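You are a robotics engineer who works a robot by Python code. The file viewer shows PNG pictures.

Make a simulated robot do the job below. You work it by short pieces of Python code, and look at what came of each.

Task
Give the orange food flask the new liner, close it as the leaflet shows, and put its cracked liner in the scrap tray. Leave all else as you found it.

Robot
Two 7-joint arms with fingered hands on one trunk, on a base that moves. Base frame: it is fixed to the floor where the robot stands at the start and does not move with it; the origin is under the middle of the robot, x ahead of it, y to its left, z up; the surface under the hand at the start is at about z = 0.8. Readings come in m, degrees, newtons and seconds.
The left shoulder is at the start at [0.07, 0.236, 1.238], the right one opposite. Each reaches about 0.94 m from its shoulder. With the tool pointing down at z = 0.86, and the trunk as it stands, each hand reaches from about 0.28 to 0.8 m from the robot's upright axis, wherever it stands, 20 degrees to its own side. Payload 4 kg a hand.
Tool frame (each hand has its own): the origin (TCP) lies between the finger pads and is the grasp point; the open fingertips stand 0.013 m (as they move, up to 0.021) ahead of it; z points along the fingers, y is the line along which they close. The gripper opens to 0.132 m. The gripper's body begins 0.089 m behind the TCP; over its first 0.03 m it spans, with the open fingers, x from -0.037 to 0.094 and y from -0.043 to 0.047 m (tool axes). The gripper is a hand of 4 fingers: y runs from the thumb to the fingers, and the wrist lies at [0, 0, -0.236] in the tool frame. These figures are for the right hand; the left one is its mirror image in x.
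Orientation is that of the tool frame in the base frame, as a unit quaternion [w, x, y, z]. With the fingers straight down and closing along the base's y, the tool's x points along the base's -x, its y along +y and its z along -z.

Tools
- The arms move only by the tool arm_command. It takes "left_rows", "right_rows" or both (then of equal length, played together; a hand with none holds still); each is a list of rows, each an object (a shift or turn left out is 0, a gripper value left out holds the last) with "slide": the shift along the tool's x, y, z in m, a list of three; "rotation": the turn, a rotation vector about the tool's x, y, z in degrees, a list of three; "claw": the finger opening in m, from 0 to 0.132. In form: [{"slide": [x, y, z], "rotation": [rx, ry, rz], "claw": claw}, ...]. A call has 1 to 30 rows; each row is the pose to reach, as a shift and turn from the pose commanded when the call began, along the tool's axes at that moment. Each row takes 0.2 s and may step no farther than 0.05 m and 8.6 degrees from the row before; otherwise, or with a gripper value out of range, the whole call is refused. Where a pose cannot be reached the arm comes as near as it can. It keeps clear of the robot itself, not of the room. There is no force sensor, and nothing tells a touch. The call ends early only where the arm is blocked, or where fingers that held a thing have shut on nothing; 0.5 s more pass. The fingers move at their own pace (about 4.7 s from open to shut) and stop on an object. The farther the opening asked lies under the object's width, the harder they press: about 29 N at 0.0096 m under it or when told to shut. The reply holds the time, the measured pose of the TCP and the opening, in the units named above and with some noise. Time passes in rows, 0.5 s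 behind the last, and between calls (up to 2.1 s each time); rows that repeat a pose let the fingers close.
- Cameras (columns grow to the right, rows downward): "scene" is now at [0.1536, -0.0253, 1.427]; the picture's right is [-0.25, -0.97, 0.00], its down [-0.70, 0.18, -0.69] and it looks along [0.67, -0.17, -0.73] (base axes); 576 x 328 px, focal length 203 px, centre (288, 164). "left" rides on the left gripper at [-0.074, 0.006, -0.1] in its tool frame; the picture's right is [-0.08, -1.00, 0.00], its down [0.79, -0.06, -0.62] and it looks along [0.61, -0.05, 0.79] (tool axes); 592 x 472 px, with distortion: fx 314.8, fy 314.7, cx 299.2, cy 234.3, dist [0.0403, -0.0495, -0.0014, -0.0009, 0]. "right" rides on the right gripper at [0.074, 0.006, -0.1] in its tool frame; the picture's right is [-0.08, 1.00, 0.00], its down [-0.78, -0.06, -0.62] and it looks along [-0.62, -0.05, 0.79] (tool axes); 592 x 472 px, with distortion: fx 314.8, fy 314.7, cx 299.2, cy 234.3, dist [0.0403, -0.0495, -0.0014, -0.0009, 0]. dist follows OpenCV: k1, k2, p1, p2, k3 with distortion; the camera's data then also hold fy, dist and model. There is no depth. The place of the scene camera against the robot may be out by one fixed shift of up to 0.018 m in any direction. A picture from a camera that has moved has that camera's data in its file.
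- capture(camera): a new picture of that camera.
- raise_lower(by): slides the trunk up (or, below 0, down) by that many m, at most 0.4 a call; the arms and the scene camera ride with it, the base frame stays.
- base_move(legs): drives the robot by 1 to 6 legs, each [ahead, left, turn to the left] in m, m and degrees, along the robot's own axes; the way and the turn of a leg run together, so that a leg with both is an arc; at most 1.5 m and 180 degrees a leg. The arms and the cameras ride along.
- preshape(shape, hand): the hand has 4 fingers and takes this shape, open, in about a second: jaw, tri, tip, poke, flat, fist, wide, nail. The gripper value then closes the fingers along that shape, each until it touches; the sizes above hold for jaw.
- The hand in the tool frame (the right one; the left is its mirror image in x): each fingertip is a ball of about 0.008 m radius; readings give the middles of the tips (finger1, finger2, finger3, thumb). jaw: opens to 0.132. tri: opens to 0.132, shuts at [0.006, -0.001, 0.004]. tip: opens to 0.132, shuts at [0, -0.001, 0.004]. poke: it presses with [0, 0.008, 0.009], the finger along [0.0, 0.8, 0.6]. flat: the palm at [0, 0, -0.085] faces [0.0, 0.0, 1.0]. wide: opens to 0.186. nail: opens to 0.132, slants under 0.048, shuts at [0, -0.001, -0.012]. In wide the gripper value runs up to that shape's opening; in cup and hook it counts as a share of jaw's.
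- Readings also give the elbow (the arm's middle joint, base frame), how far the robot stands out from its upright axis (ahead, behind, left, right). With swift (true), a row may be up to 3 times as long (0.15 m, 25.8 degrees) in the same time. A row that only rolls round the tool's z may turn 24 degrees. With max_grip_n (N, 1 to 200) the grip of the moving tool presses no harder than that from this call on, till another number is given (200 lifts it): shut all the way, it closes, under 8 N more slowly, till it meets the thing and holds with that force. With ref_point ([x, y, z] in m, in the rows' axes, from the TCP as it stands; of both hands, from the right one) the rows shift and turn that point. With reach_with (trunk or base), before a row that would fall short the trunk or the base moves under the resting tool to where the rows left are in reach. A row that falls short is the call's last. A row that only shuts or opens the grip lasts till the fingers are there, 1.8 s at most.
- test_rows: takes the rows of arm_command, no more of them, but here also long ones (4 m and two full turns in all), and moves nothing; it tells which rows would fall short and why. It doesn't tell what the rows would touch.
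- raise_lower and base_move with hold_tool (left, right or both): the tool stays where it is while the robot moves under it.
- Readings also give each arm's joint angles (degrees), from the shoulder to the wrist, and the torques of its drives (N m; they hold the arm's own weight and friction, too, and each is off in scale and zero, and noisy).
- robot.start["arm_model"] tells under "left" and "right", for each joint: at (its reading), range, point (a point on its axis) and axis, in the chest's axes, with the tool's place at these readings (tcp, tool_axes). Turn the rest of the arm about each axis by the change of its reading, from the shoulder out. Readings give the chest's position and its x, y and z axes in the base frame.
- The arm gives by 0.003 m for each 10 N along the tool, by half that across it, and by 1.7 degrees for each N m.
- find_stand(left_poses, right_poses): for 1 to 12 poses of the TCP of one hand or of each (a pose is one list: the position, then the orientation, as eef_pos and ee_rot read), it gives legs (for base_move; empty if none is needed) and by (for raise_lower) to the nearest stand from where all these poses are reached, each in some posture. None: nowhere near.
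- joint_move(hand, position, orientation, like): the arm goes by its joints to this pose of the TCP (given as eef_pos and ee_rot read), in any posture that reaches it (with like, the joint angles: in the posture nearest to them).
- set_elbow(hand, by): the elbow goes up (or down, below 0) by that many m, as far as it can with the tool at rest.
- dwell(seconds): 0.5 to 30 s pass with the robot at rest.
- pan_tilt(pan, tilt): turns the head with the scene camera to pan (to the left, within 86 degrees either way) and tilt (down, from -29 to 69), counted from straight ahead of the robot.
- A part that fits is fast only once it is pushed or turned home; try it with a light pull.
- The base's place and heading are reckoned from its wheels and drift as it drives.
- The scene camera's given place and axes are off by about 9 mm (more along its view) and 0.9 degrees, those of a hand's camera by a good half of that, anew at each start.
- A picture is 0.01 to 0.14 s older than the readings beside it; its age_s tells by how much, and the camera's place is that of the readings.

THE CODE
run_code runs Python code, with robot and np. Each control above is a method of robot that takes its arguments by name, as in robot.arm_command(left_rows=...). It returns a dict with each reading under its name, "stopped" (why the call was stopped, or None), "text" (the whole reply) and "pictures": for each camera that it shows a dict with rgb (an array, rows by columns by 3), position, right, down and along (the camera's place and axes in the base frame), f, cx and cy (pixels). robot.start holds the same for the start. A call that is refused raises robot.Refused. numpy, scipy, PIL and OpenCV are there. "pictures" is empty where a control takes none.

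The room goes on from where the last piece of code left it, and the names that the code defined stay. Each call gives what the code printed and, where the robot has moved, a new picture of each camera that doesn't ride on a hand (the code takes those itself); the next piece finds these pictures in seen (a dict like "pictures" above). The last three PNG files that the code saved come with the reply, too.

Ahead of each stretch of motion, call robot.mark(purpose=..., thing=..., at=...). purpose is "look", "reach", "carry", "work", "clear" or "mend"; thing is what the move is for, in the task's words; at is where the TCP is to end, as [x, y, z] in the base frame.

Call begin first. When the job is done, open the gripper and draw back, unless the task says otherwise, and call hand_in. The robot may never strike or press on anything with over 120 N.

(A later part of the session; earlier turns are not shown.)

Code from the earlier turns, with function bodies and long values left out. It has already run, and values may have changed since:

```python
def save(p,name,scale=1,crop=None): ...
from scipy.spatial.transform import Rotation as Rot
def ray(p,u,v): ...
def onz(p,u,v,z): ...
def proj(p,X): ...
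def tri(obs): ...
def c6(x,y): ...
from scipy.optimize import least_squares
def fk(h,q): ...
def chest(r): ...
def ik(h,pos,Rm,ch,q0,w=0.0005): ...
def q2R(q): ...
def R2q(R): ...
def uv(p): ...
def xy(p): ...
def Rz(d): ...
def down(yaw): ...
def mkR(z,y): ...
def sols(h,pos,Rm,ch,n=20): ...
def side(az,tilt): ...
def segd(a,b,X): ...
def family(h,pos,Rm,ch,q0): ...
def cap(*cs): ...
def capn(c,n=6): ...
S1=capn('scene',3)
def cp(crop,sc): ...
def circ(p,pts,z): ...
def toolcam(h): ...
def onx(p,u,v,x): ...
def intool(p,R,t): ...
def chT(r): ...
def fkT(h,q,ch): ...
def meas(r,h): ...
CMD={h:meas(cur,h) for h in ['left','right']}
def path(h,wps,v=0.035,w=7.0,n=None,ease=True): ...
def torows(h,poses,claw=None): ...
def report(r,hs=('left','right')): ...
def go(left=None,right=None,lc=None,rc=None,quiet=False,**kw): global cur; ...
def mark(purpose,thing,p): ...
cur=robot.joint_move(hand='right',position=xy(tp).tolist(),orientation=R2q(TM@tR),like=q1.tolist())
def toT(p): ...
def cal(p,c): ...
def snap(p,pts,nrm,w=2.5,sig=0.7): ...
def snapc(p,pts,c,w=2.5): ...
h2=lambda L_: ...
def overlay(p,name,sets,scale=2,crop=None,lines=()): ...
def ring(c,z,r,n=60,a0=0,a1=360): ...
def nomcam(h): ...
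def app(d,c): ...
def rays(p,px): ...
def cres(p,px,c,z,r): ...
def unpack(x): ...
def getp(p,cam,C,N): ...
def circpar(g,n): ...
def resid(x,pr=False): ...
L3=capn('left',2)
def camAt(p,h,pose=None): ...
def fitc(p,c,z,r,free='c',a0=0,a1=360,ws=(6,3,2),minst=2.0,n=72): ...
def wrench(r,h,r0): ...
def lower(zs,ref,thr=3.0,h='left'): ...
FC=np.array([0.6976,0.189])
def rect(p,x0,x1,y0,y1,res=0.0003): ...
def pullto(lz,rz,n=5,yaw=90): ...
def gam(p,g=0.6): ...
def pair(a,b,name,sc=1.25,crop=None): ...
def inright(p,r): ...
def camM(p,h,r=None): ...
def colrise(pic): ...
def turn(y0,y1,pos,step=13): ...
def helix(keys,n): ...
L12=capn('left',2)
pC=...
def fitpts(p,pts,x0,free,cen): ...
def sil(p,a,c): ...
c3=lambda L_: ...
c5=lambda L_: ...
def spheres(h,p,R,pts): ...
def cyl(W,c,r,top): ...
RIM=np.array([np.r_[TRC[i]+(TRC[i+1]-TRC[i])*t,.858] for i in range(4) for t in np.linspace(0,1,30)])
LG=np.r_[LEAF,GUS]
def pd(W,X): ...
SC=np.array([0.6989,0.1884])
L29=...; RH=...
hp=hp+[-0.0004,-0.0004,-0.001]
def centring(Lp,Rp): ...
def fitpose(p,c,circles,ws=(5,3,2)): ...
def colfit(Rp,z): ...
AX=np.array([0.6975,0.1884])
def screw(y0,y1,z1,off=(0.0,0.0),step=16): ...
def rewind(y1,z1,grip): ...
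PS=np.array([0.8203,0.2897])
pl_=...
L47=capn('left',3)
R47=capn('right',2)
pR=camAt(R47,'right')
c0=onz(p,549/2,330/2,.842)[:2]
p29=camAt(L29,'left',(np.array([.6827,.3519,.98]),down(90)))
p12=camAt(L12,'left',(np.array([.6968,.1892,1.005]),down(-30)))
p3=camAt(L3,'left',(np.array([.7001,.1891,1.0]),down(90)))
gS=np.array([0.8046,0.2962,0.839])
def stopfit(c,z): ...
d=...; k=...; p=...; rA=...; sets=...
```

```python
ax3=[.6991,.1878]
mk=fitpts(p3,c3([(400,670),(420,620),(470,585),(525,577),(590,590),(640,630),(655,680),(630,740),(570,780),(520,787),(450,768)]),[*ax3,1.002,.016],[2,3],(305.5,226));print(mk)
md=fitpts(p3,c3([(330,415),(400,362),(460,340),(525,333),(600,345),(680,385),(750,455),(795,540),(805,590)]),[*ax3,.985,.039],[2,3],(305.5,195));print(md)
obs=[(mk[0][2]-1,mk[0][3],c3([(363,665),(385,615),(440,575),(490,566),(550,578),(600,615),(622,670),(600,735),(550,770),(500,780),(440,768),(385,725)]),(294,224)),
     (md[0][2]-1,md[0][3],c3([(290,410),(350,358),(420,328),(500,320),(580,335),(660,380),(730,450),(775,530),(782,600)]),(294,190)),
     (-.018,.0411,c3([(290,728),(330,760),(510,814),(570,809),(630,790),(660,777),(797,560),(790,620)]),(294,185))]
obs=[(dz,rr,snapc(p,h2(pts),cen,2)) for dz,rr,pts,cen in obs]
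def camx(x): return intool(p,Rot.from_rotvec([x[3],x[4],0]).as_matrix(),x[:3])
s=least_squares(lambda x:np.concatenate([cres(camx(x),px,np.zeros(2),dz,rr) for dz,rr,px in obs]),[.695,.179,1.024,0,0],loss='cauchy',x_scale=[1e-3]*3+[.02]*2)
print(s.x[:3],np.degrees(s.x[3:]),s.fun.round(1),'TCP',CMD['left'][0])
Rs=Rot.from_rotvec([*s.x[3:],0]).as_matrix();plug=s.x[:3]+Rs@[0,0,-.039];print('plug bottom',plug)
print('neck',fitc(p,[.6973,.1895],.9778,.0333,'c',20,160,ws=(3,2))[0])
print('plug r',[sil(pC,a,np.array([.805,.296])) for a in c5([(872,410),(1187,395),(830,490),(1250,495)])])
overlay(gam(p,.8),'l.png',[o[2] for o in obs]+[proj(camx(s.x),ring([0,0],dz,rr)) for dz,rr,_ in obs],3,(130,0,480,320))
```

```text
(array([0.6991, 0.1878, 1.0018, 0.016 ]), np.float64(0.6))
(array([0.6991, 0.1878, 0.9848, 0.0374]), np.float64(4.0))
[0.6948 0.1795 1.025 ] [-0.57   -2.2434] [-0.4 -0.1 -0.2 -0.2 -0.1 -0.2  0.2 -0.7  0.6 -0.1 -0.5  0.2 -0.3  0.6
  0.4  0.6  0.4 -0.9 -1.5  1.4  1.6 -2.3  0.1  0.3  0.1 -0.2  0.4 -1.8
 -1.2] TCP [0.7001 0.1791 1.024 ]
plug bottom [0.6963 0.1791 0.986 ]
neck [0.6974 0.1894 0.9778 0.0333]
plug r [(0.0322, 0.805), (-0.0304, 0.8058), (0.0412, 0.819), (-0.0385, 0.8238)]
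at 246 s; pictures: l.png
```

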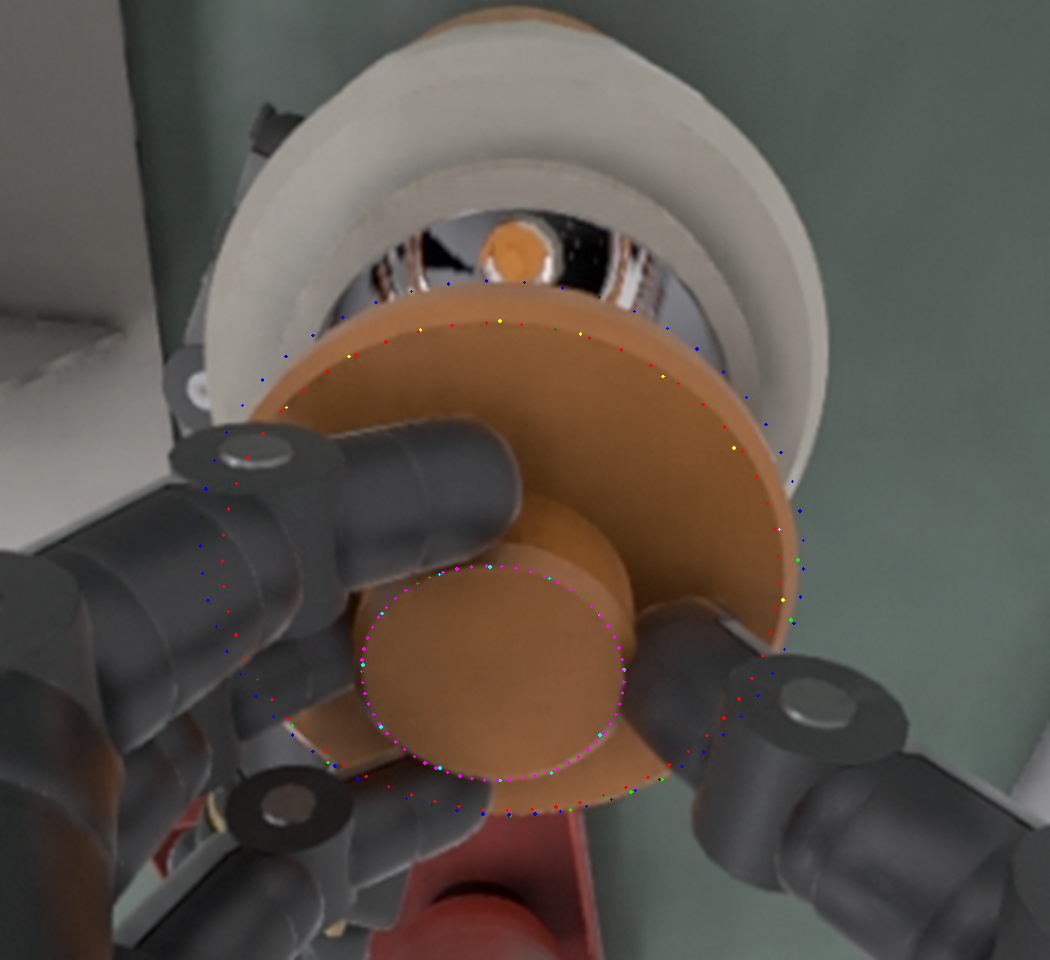

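```python
Rc=Rot.from_rotvec(np.radians([0.4,1.9,0])).as_matrix();RS=Rc@down(90)
off=Rc@(s.x[:3]-CMD['left'][0]);NK=np.array([0.6972,0.1891])
at=lambda zk:np.r_[NK,zk]-off
mark('carry','stopper of the flask (into the neck)',at(1.0))
go(left=path('left',[(at(1.023),RS),(at(1.019),RS),(at(1.012),RS)],v=0.004,w=2));print(wrench(cur,'left',rA))
SM=[(obs[0][0],obs[0][1],-170,75),(obs[1][0],obs[1][1],10,135),(-.018,.0411,-85,-50)]
L48=capn('left',2);p=camAt(L48,'left');f=fitpose(p,np.r_[NK,1.012],SM,ws=(3,2));print(f[:3])
c_,px=fitc(p,NK,.9630,.0514,'c',0,150,ws=(4,2));print('collar',c_)
overlay(gam(p,.8),'l.png',f[3]+[px],3,(130,0,480,320))
```

```text
t 247.8 stopped None chest [0.1854, -0.0335, 1.3336]
left pos [0.7023 0.1911 1.0101] err [-0.0002  0.0023 -0.0007] rot err [-0.39 -0.34  0.08] open 0.0259
   q [109.0, 30.0, -118.9, 102.3, -68.6, 13.4, -19.9] tau [21.16, -1.33, 8.85, -1.82, 0.0, -0.03, -0.03] 
   tips [[-0.023, 0.0108, 0.0023], [0.0006, 0.0272, 0.006], [0.0223, 0.0123, 0.0014], [-0.0006, -0.0187, 0.0018]]
(array([-1.1,  1.3,  2.4]), array([-0.47, -0.16, -0.01]))
(array([0.6977, 0.1894, 1.0123]), array([ 0.2, -0.9]), 0.94)
collar [0.697  0.1892 0.963  0.0514]
at 248 s; pictures: scene, l.png
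```

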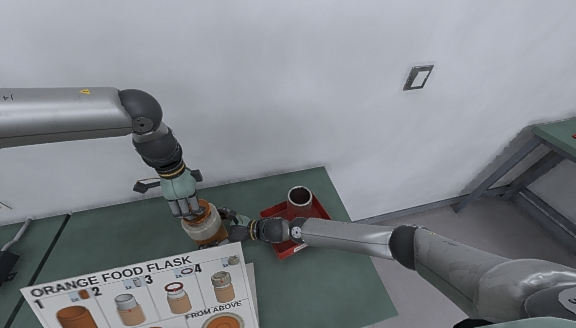

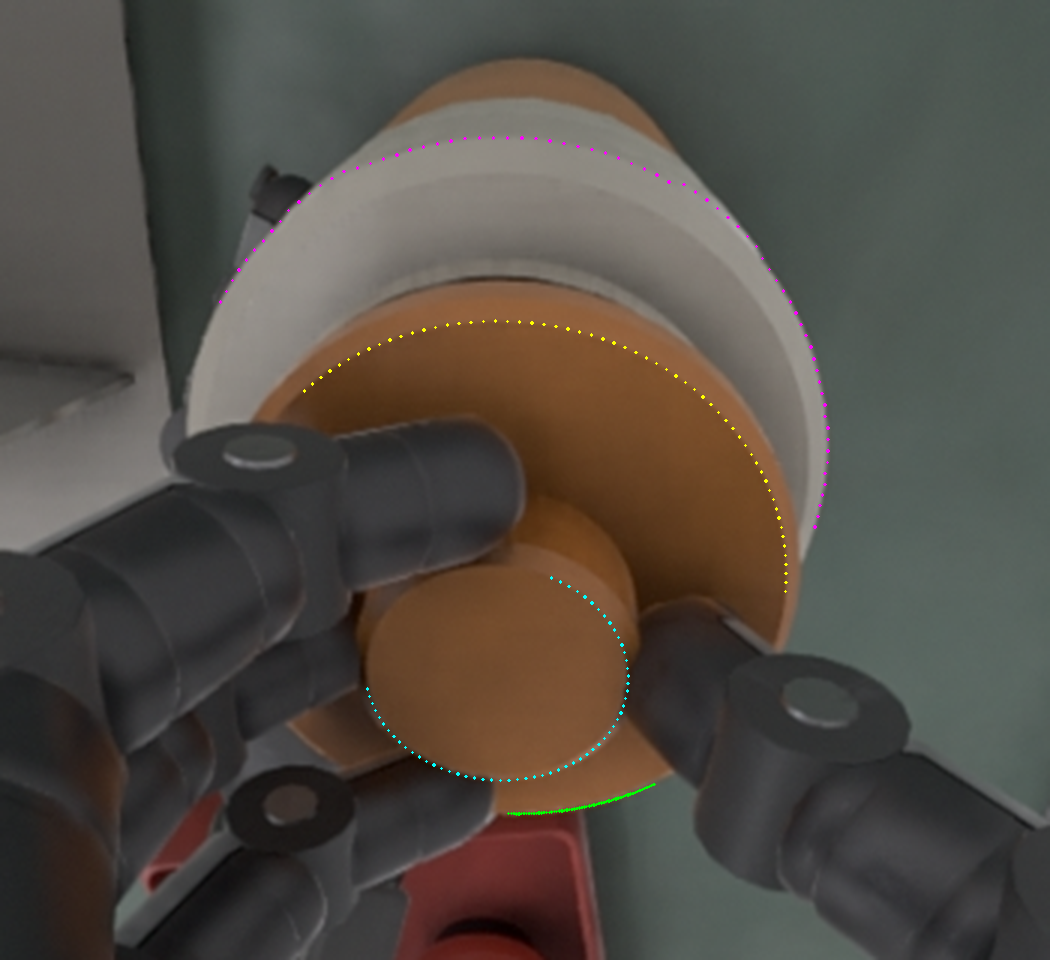

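```python
NK=NK+[-0.0008,-0.0002];rA=cur
def seat(p,zk):
    f=fitpose(p,np.r_[NK+[0.0006,0.0002],zk],SM,ws=(5,3,2));best=None
    for z0 in (zk-.038,zk-.042):
        c_,px=fitc(p,[.697,.189],z0,.0514,'cz',-5,155,ws=(4,2))
        if best is None or len(px)>best[1]: best=(c_,len(px))
    return f[0],f[1],f[2],best[0][:3],best[1],round(f[0][2]-best[0][2],4)
f=fitpose(p3,[.6991,.1878,1.0],SM,ws=(3,2));c_=fitc(p3,[.699,.188],.9622,.0514,'cz',-5,155,ws=(4,2))[0];print('original',f[:3],c_,f[0][2]-c_[2])
mark('work','stopper of the flask (press home)',at(0.995))
for zk,n in [(1.001,4),(0.9965,3),(0.993,3)]:
    go(left=path('left',[(at(zk),RS)],n=n),quiet=True);F=wrench(cur,'left',rA)
    L49=capn('left',2);p=camAt(L49,'left');print(zk,F,meas(cur,'left')[0]-CMD['left'][0],'\n   ',seat(p,zk))
    if F[0][2]>18 or cur['stopped']:break
report(cur,['left'])
save(gam(L49,.8),'l.png',3,(130,0,480,320))
```

```text
original (array([0.6991, 0.1883, 1.001 ]), array([ 0.3, -0.5]), 0.92) [0.6991 0.188  0.9629 0.0514] 0.03808978388099238
1.001 (array([ 0.9, -0.8,  0.8]), array([0.33, 0.17, 0.  ])) [-0.0002  0.0019  0.0003] 
    (array([0.6969, 0.1892, 1.0014]), array([ 0.4, -0.8]), 0.94, array([0.6966, 0.1893, 0.962 ]), 72, np.float64(0.0394))
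0.9965 (array([-1. ,  2.3, 12.8]), array([-0.08,  0.02, -0.08])) [0.0006 0.0007 0.004 ] 
    (array([0.697 , 0.1892, 0.9969]), array([ 0.4, -0.2]), 0.93, array([0.6967, 0.189 , 0.9586]), 72, np.float64(0.0383))
0.993 (array([-1.4,  2.2, 15.9]), array([0.04, 0.08, 0.03])) [0.0007 0.0006 0.0074] 
    (array([0.6969, 0.1892, 0.9934]), array([ 0.4, -0.1]), 0.93, array([0.6966, 0.189 , 0.9551]), 72, np.float64(0.0384))
t 250.6 stopped None chest [0.1839, -0.0325, 1.3329]
left pos [0.7024 0.1891 0.9992] err [0.0007 0.0006 0.0074] rot err [-0.29 -0.41  0.17] open 0.0249
   q [107.6, 29.7, -119.1, 101.6, -67.9, 12.3, -20.1] tau [14.67, -2.3, 5.42, -0.89, 0.93, -0.31, -0.06] 
   tips [[-0.023, 0.0108, 0.0023], [-0.0001, 0.0282, 0.0048], [0.0227, 0.011, 0.001], [-0.0006, -0.0187, 0.0018]]
at 251 s; pictures: scene, l.png
```

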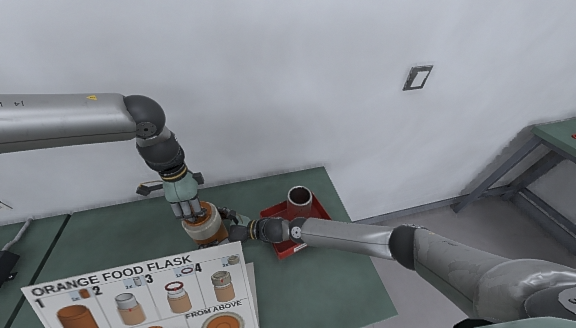

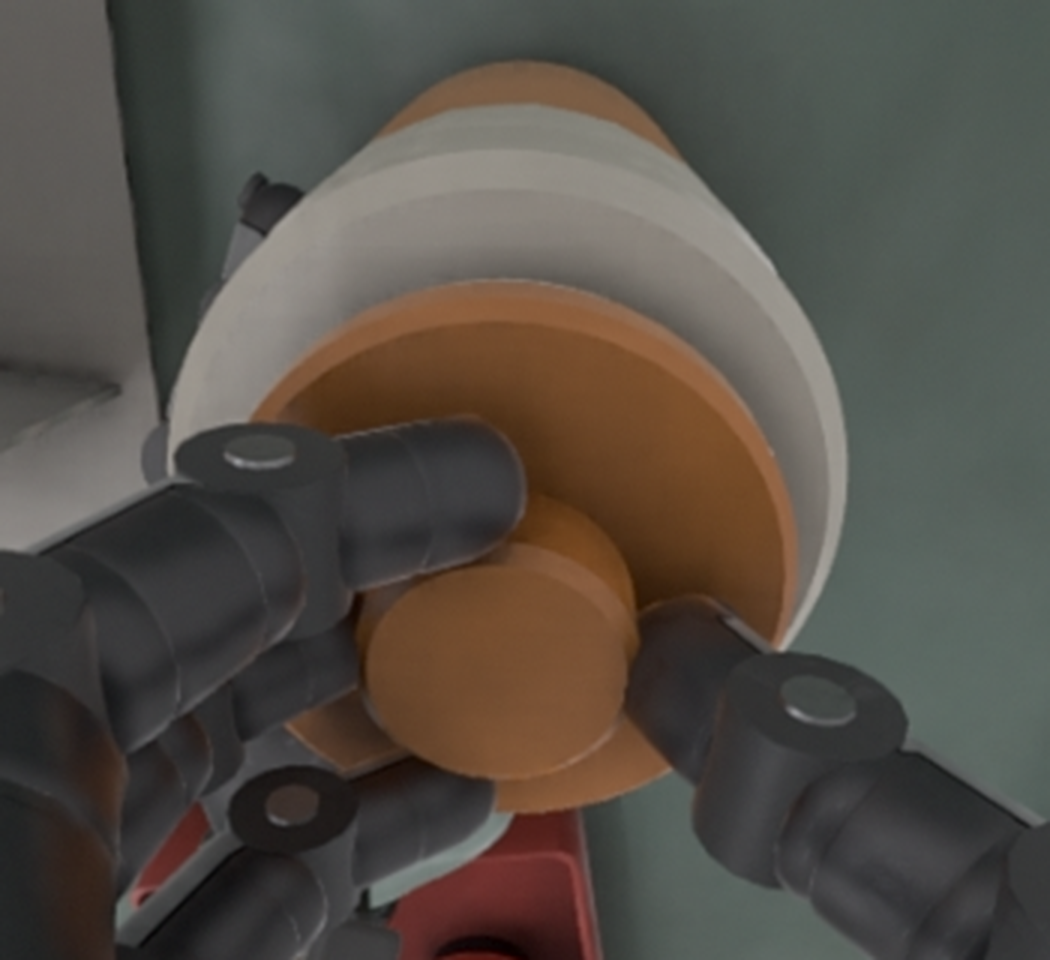

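```python
mark('work','stopper of the flask (check with a light pull)',at(1.0035))
go(left=path('left',[(at(1.0035),RS)],n=5),quiet=True);F=wrench(cur,'left',rA)
L50=capn('left',2);p=camAt(L50,'left');print(F,meas(cur,'left')[0]-CMD['left'][0],'\n   ',seat(p,1.0035))
save(gam(L50,.8),'l.png',2,(130,0,480,320))
```

```text
(array([ 1.5, -2. , -5.9]), array([0.27, 0.31, 0.01])) [-0.0008  0.0013 -0.0027] 
    (array([0.6957, 0.1892, 1.0039]), array([ 0.5, -1.2]), 0.93, array([0.6962, 0.189 , 0.9661]), 72, np.float64(0.0378))
at 252 s; pictures: scene, l.png
```

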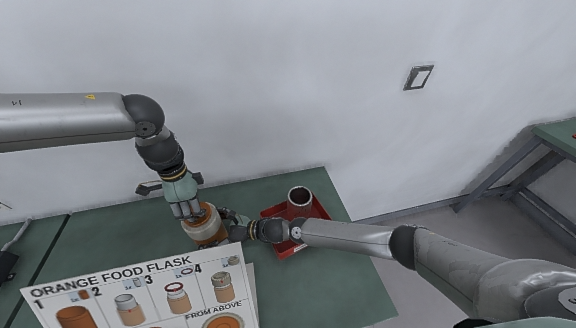

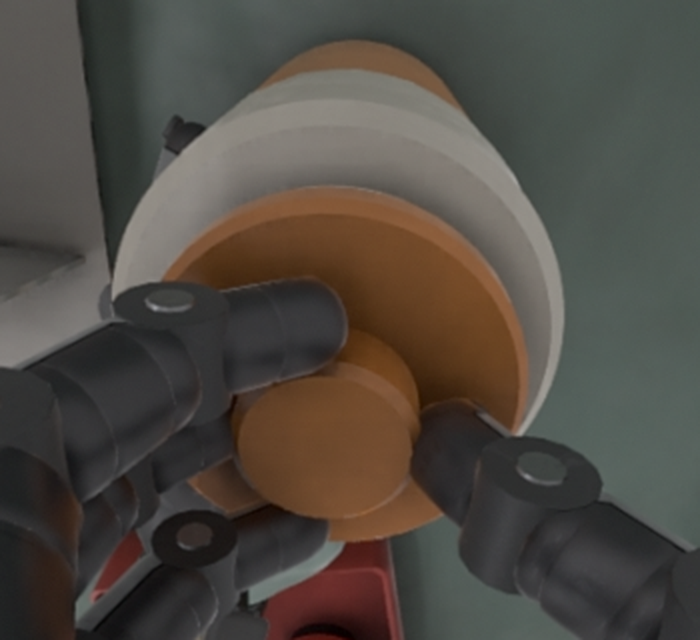

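```python
mark('clear','stopper of the flask',[0.70,0.24,1.17])
go(left=path('left',[(at(0.9995),RS)],n=2),quiet=True)
go(left=[CMD['left']],lc=0.06,quiet=True);print(cur['left_opening'])
L51=capn('left',2);print(seat(camAt(L51,'left'),1.0))
END=np.array([0.60,-0.10,1.07])
pr_=path('right',[(hp-RH[:,2]*0.075+[0,0,0.016],None),([0.628,0.015,0.98],None),(END,None)],v=0.03)
qr=np.array(cur['right_joint angles']);M_=[];ch=chT(cur)
for b,B in pr_:
    qr,e2,p2=ik('right',b,B,ch,qr);W=spheres('right',b,B,p2);M_.append([cyl(W,[.7046,-.129],.0405,.954),pd(W,LG),pd(W,RIM),cyl(W,AX,.052,1.0)])
M_=np.min(M_,0);print(M_,qr,e2)
if M_[:3].min()>0.015:
    mark('clear','orange food flask',END)
    go(right=[CMD['right']],rc=0.130,quiet=True);print(cur['right_opening'])
    pl_=path('left',[([0.702,0.19,1.06],None),([0.70,0.24,1.17],down(90))],n=len(pr_))
    go(left=pl_,right=pr_,lc=0.13)
    L52=capn('left',2);R52=capn('right',2);S52=capn('scene',3)
    save(gam(L52,.8),'l.png',2);save(gam(R52,.8),'r.png',2);pair(S1,S52,'s.png',2.2,(0,150,380,328))
```

```text
0.0641
(array([0.6972, 0.1883, 1.0012]), array([0.4, 0.4]), 0.9, array([0.6969, 0.188 , 0.9625]), 66, np.float64(0.0387))
[0.0293 0.0359 0.0178 0.0062] [ 28.7625  83.3504 -65.6006 129.9654  -1.1895  20.0533 144.1617] 7.415867062830259e-08
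0.1298
t 261.0 stopped None chest [0.1834, -0.034, 1.335]
left pos [0.6994 0.2412 1.168 ] err [-0.0006  0.0012 -0.002 ] rot err [-0.28  0.2  -0.09] open 0.1304
   q [132.0, 35.6, -123.3, 105.1, -74.9, 30.3, -26.6] tau [19.62, -2.92, 8.52, -3.53, -0.13, 0.11, -0.09] 
   tips [[-0.0228, 0.0735, 0.0048], [0.0003, 0.0729, 0.0043], [0.0231, 0.0726, 0.0046], [-0.0001, -0.0752, 0.0042]]
right pos [ 0.5991 -0.0982  1.0713] err [-0.0009  0.0018  0.0013] rot err [-0.12  0.18 -0.03] open 0.1298
   q [27.8, 83.6, -64.7, 130.9, -1.3, 19.3, 144.0] tau [10.19, 11.86, 8.4, 4.69, 1.54, 0.65, -0.01] 
   tips [[0.0227, 0.0726, 0.0046], [-0.0003, 0.0732, 0.0058], [-0.0227, 0.0735, 0.0051], [-0.0001, -0.0742, 0.0037]]
at 261 s; pictures: scene, l.png, r.png, s.png
```

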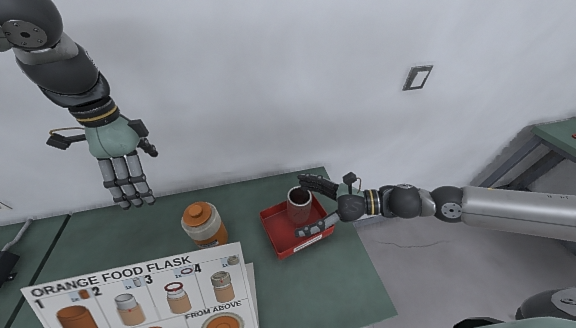

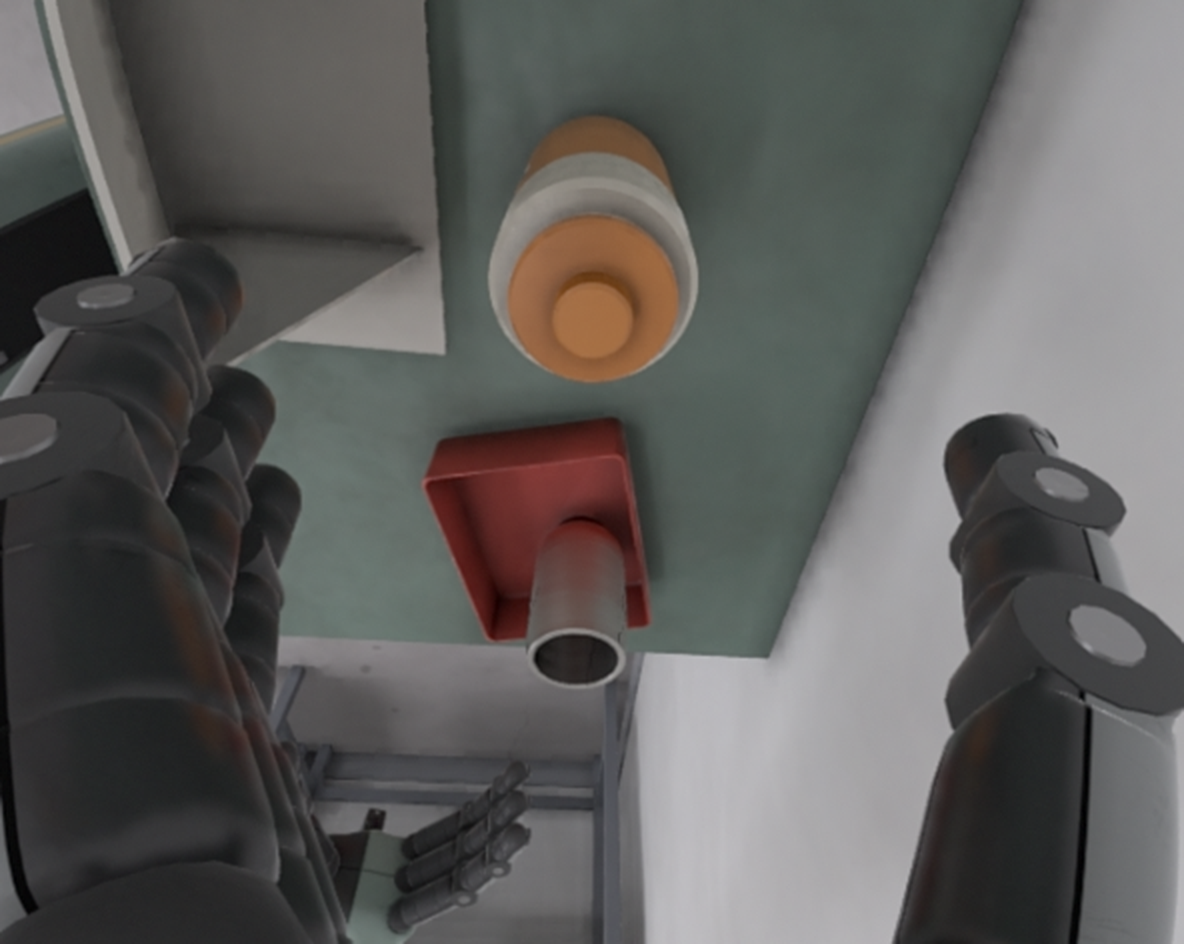

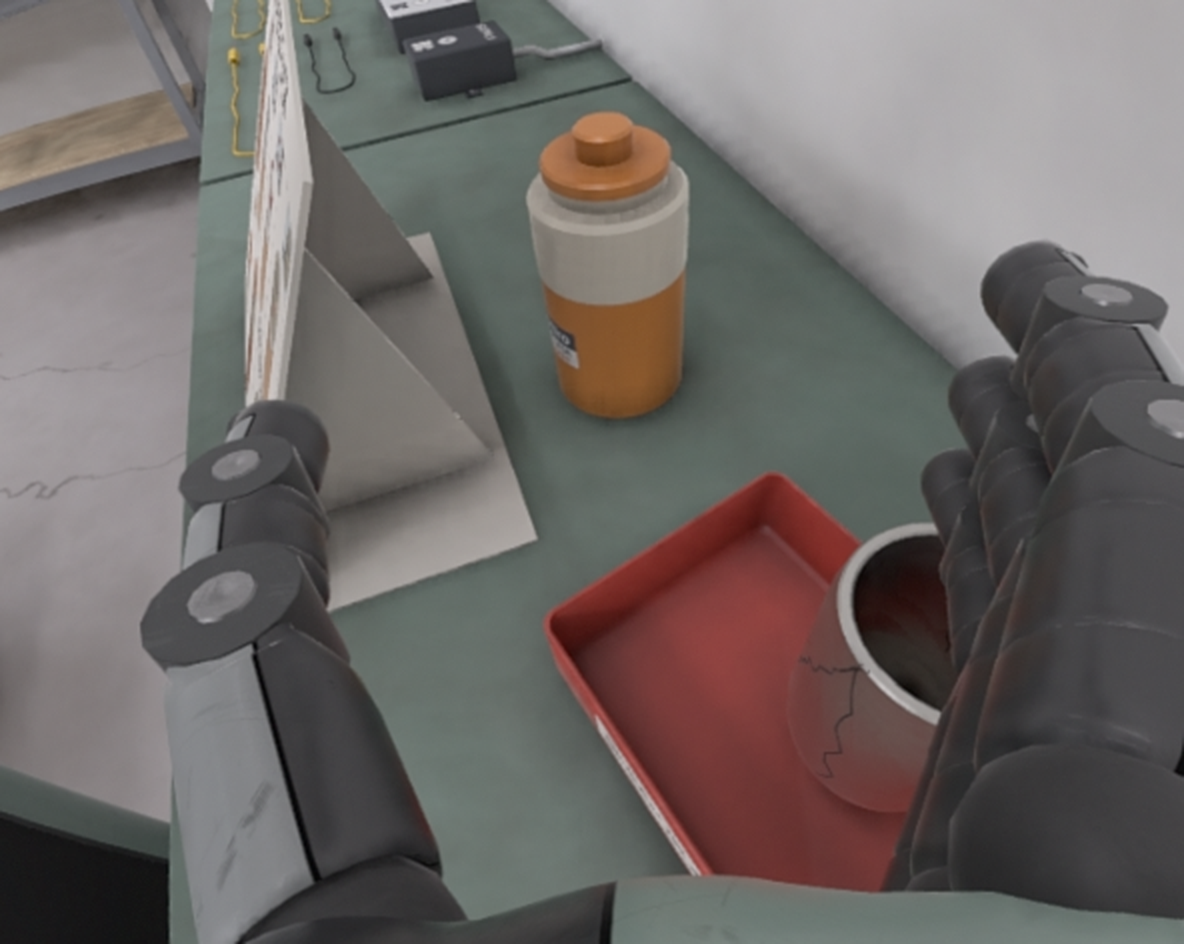

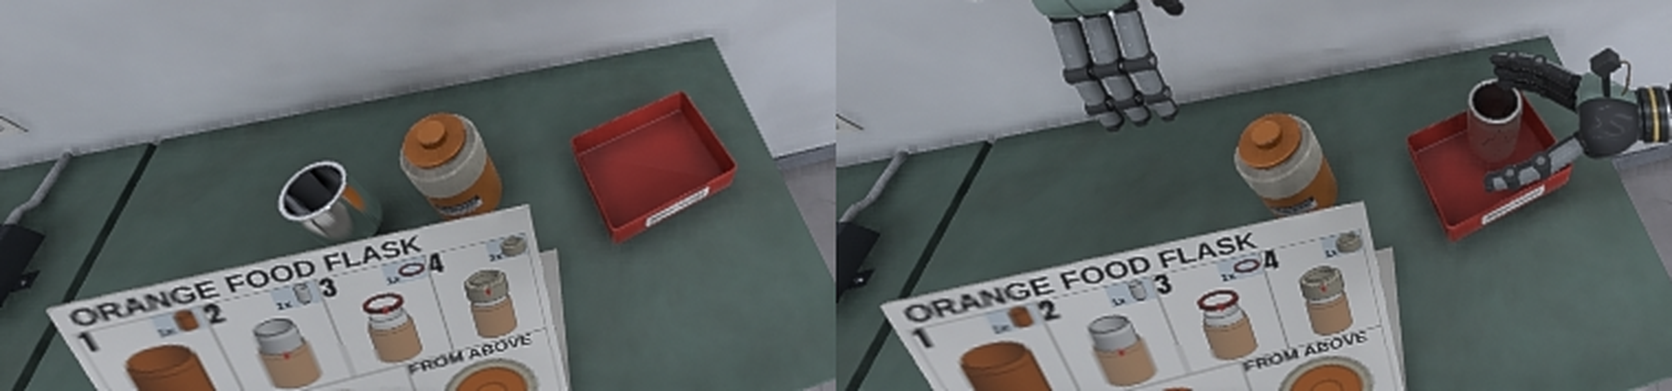

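Request:
hand_in()

```text
Handed in.
```

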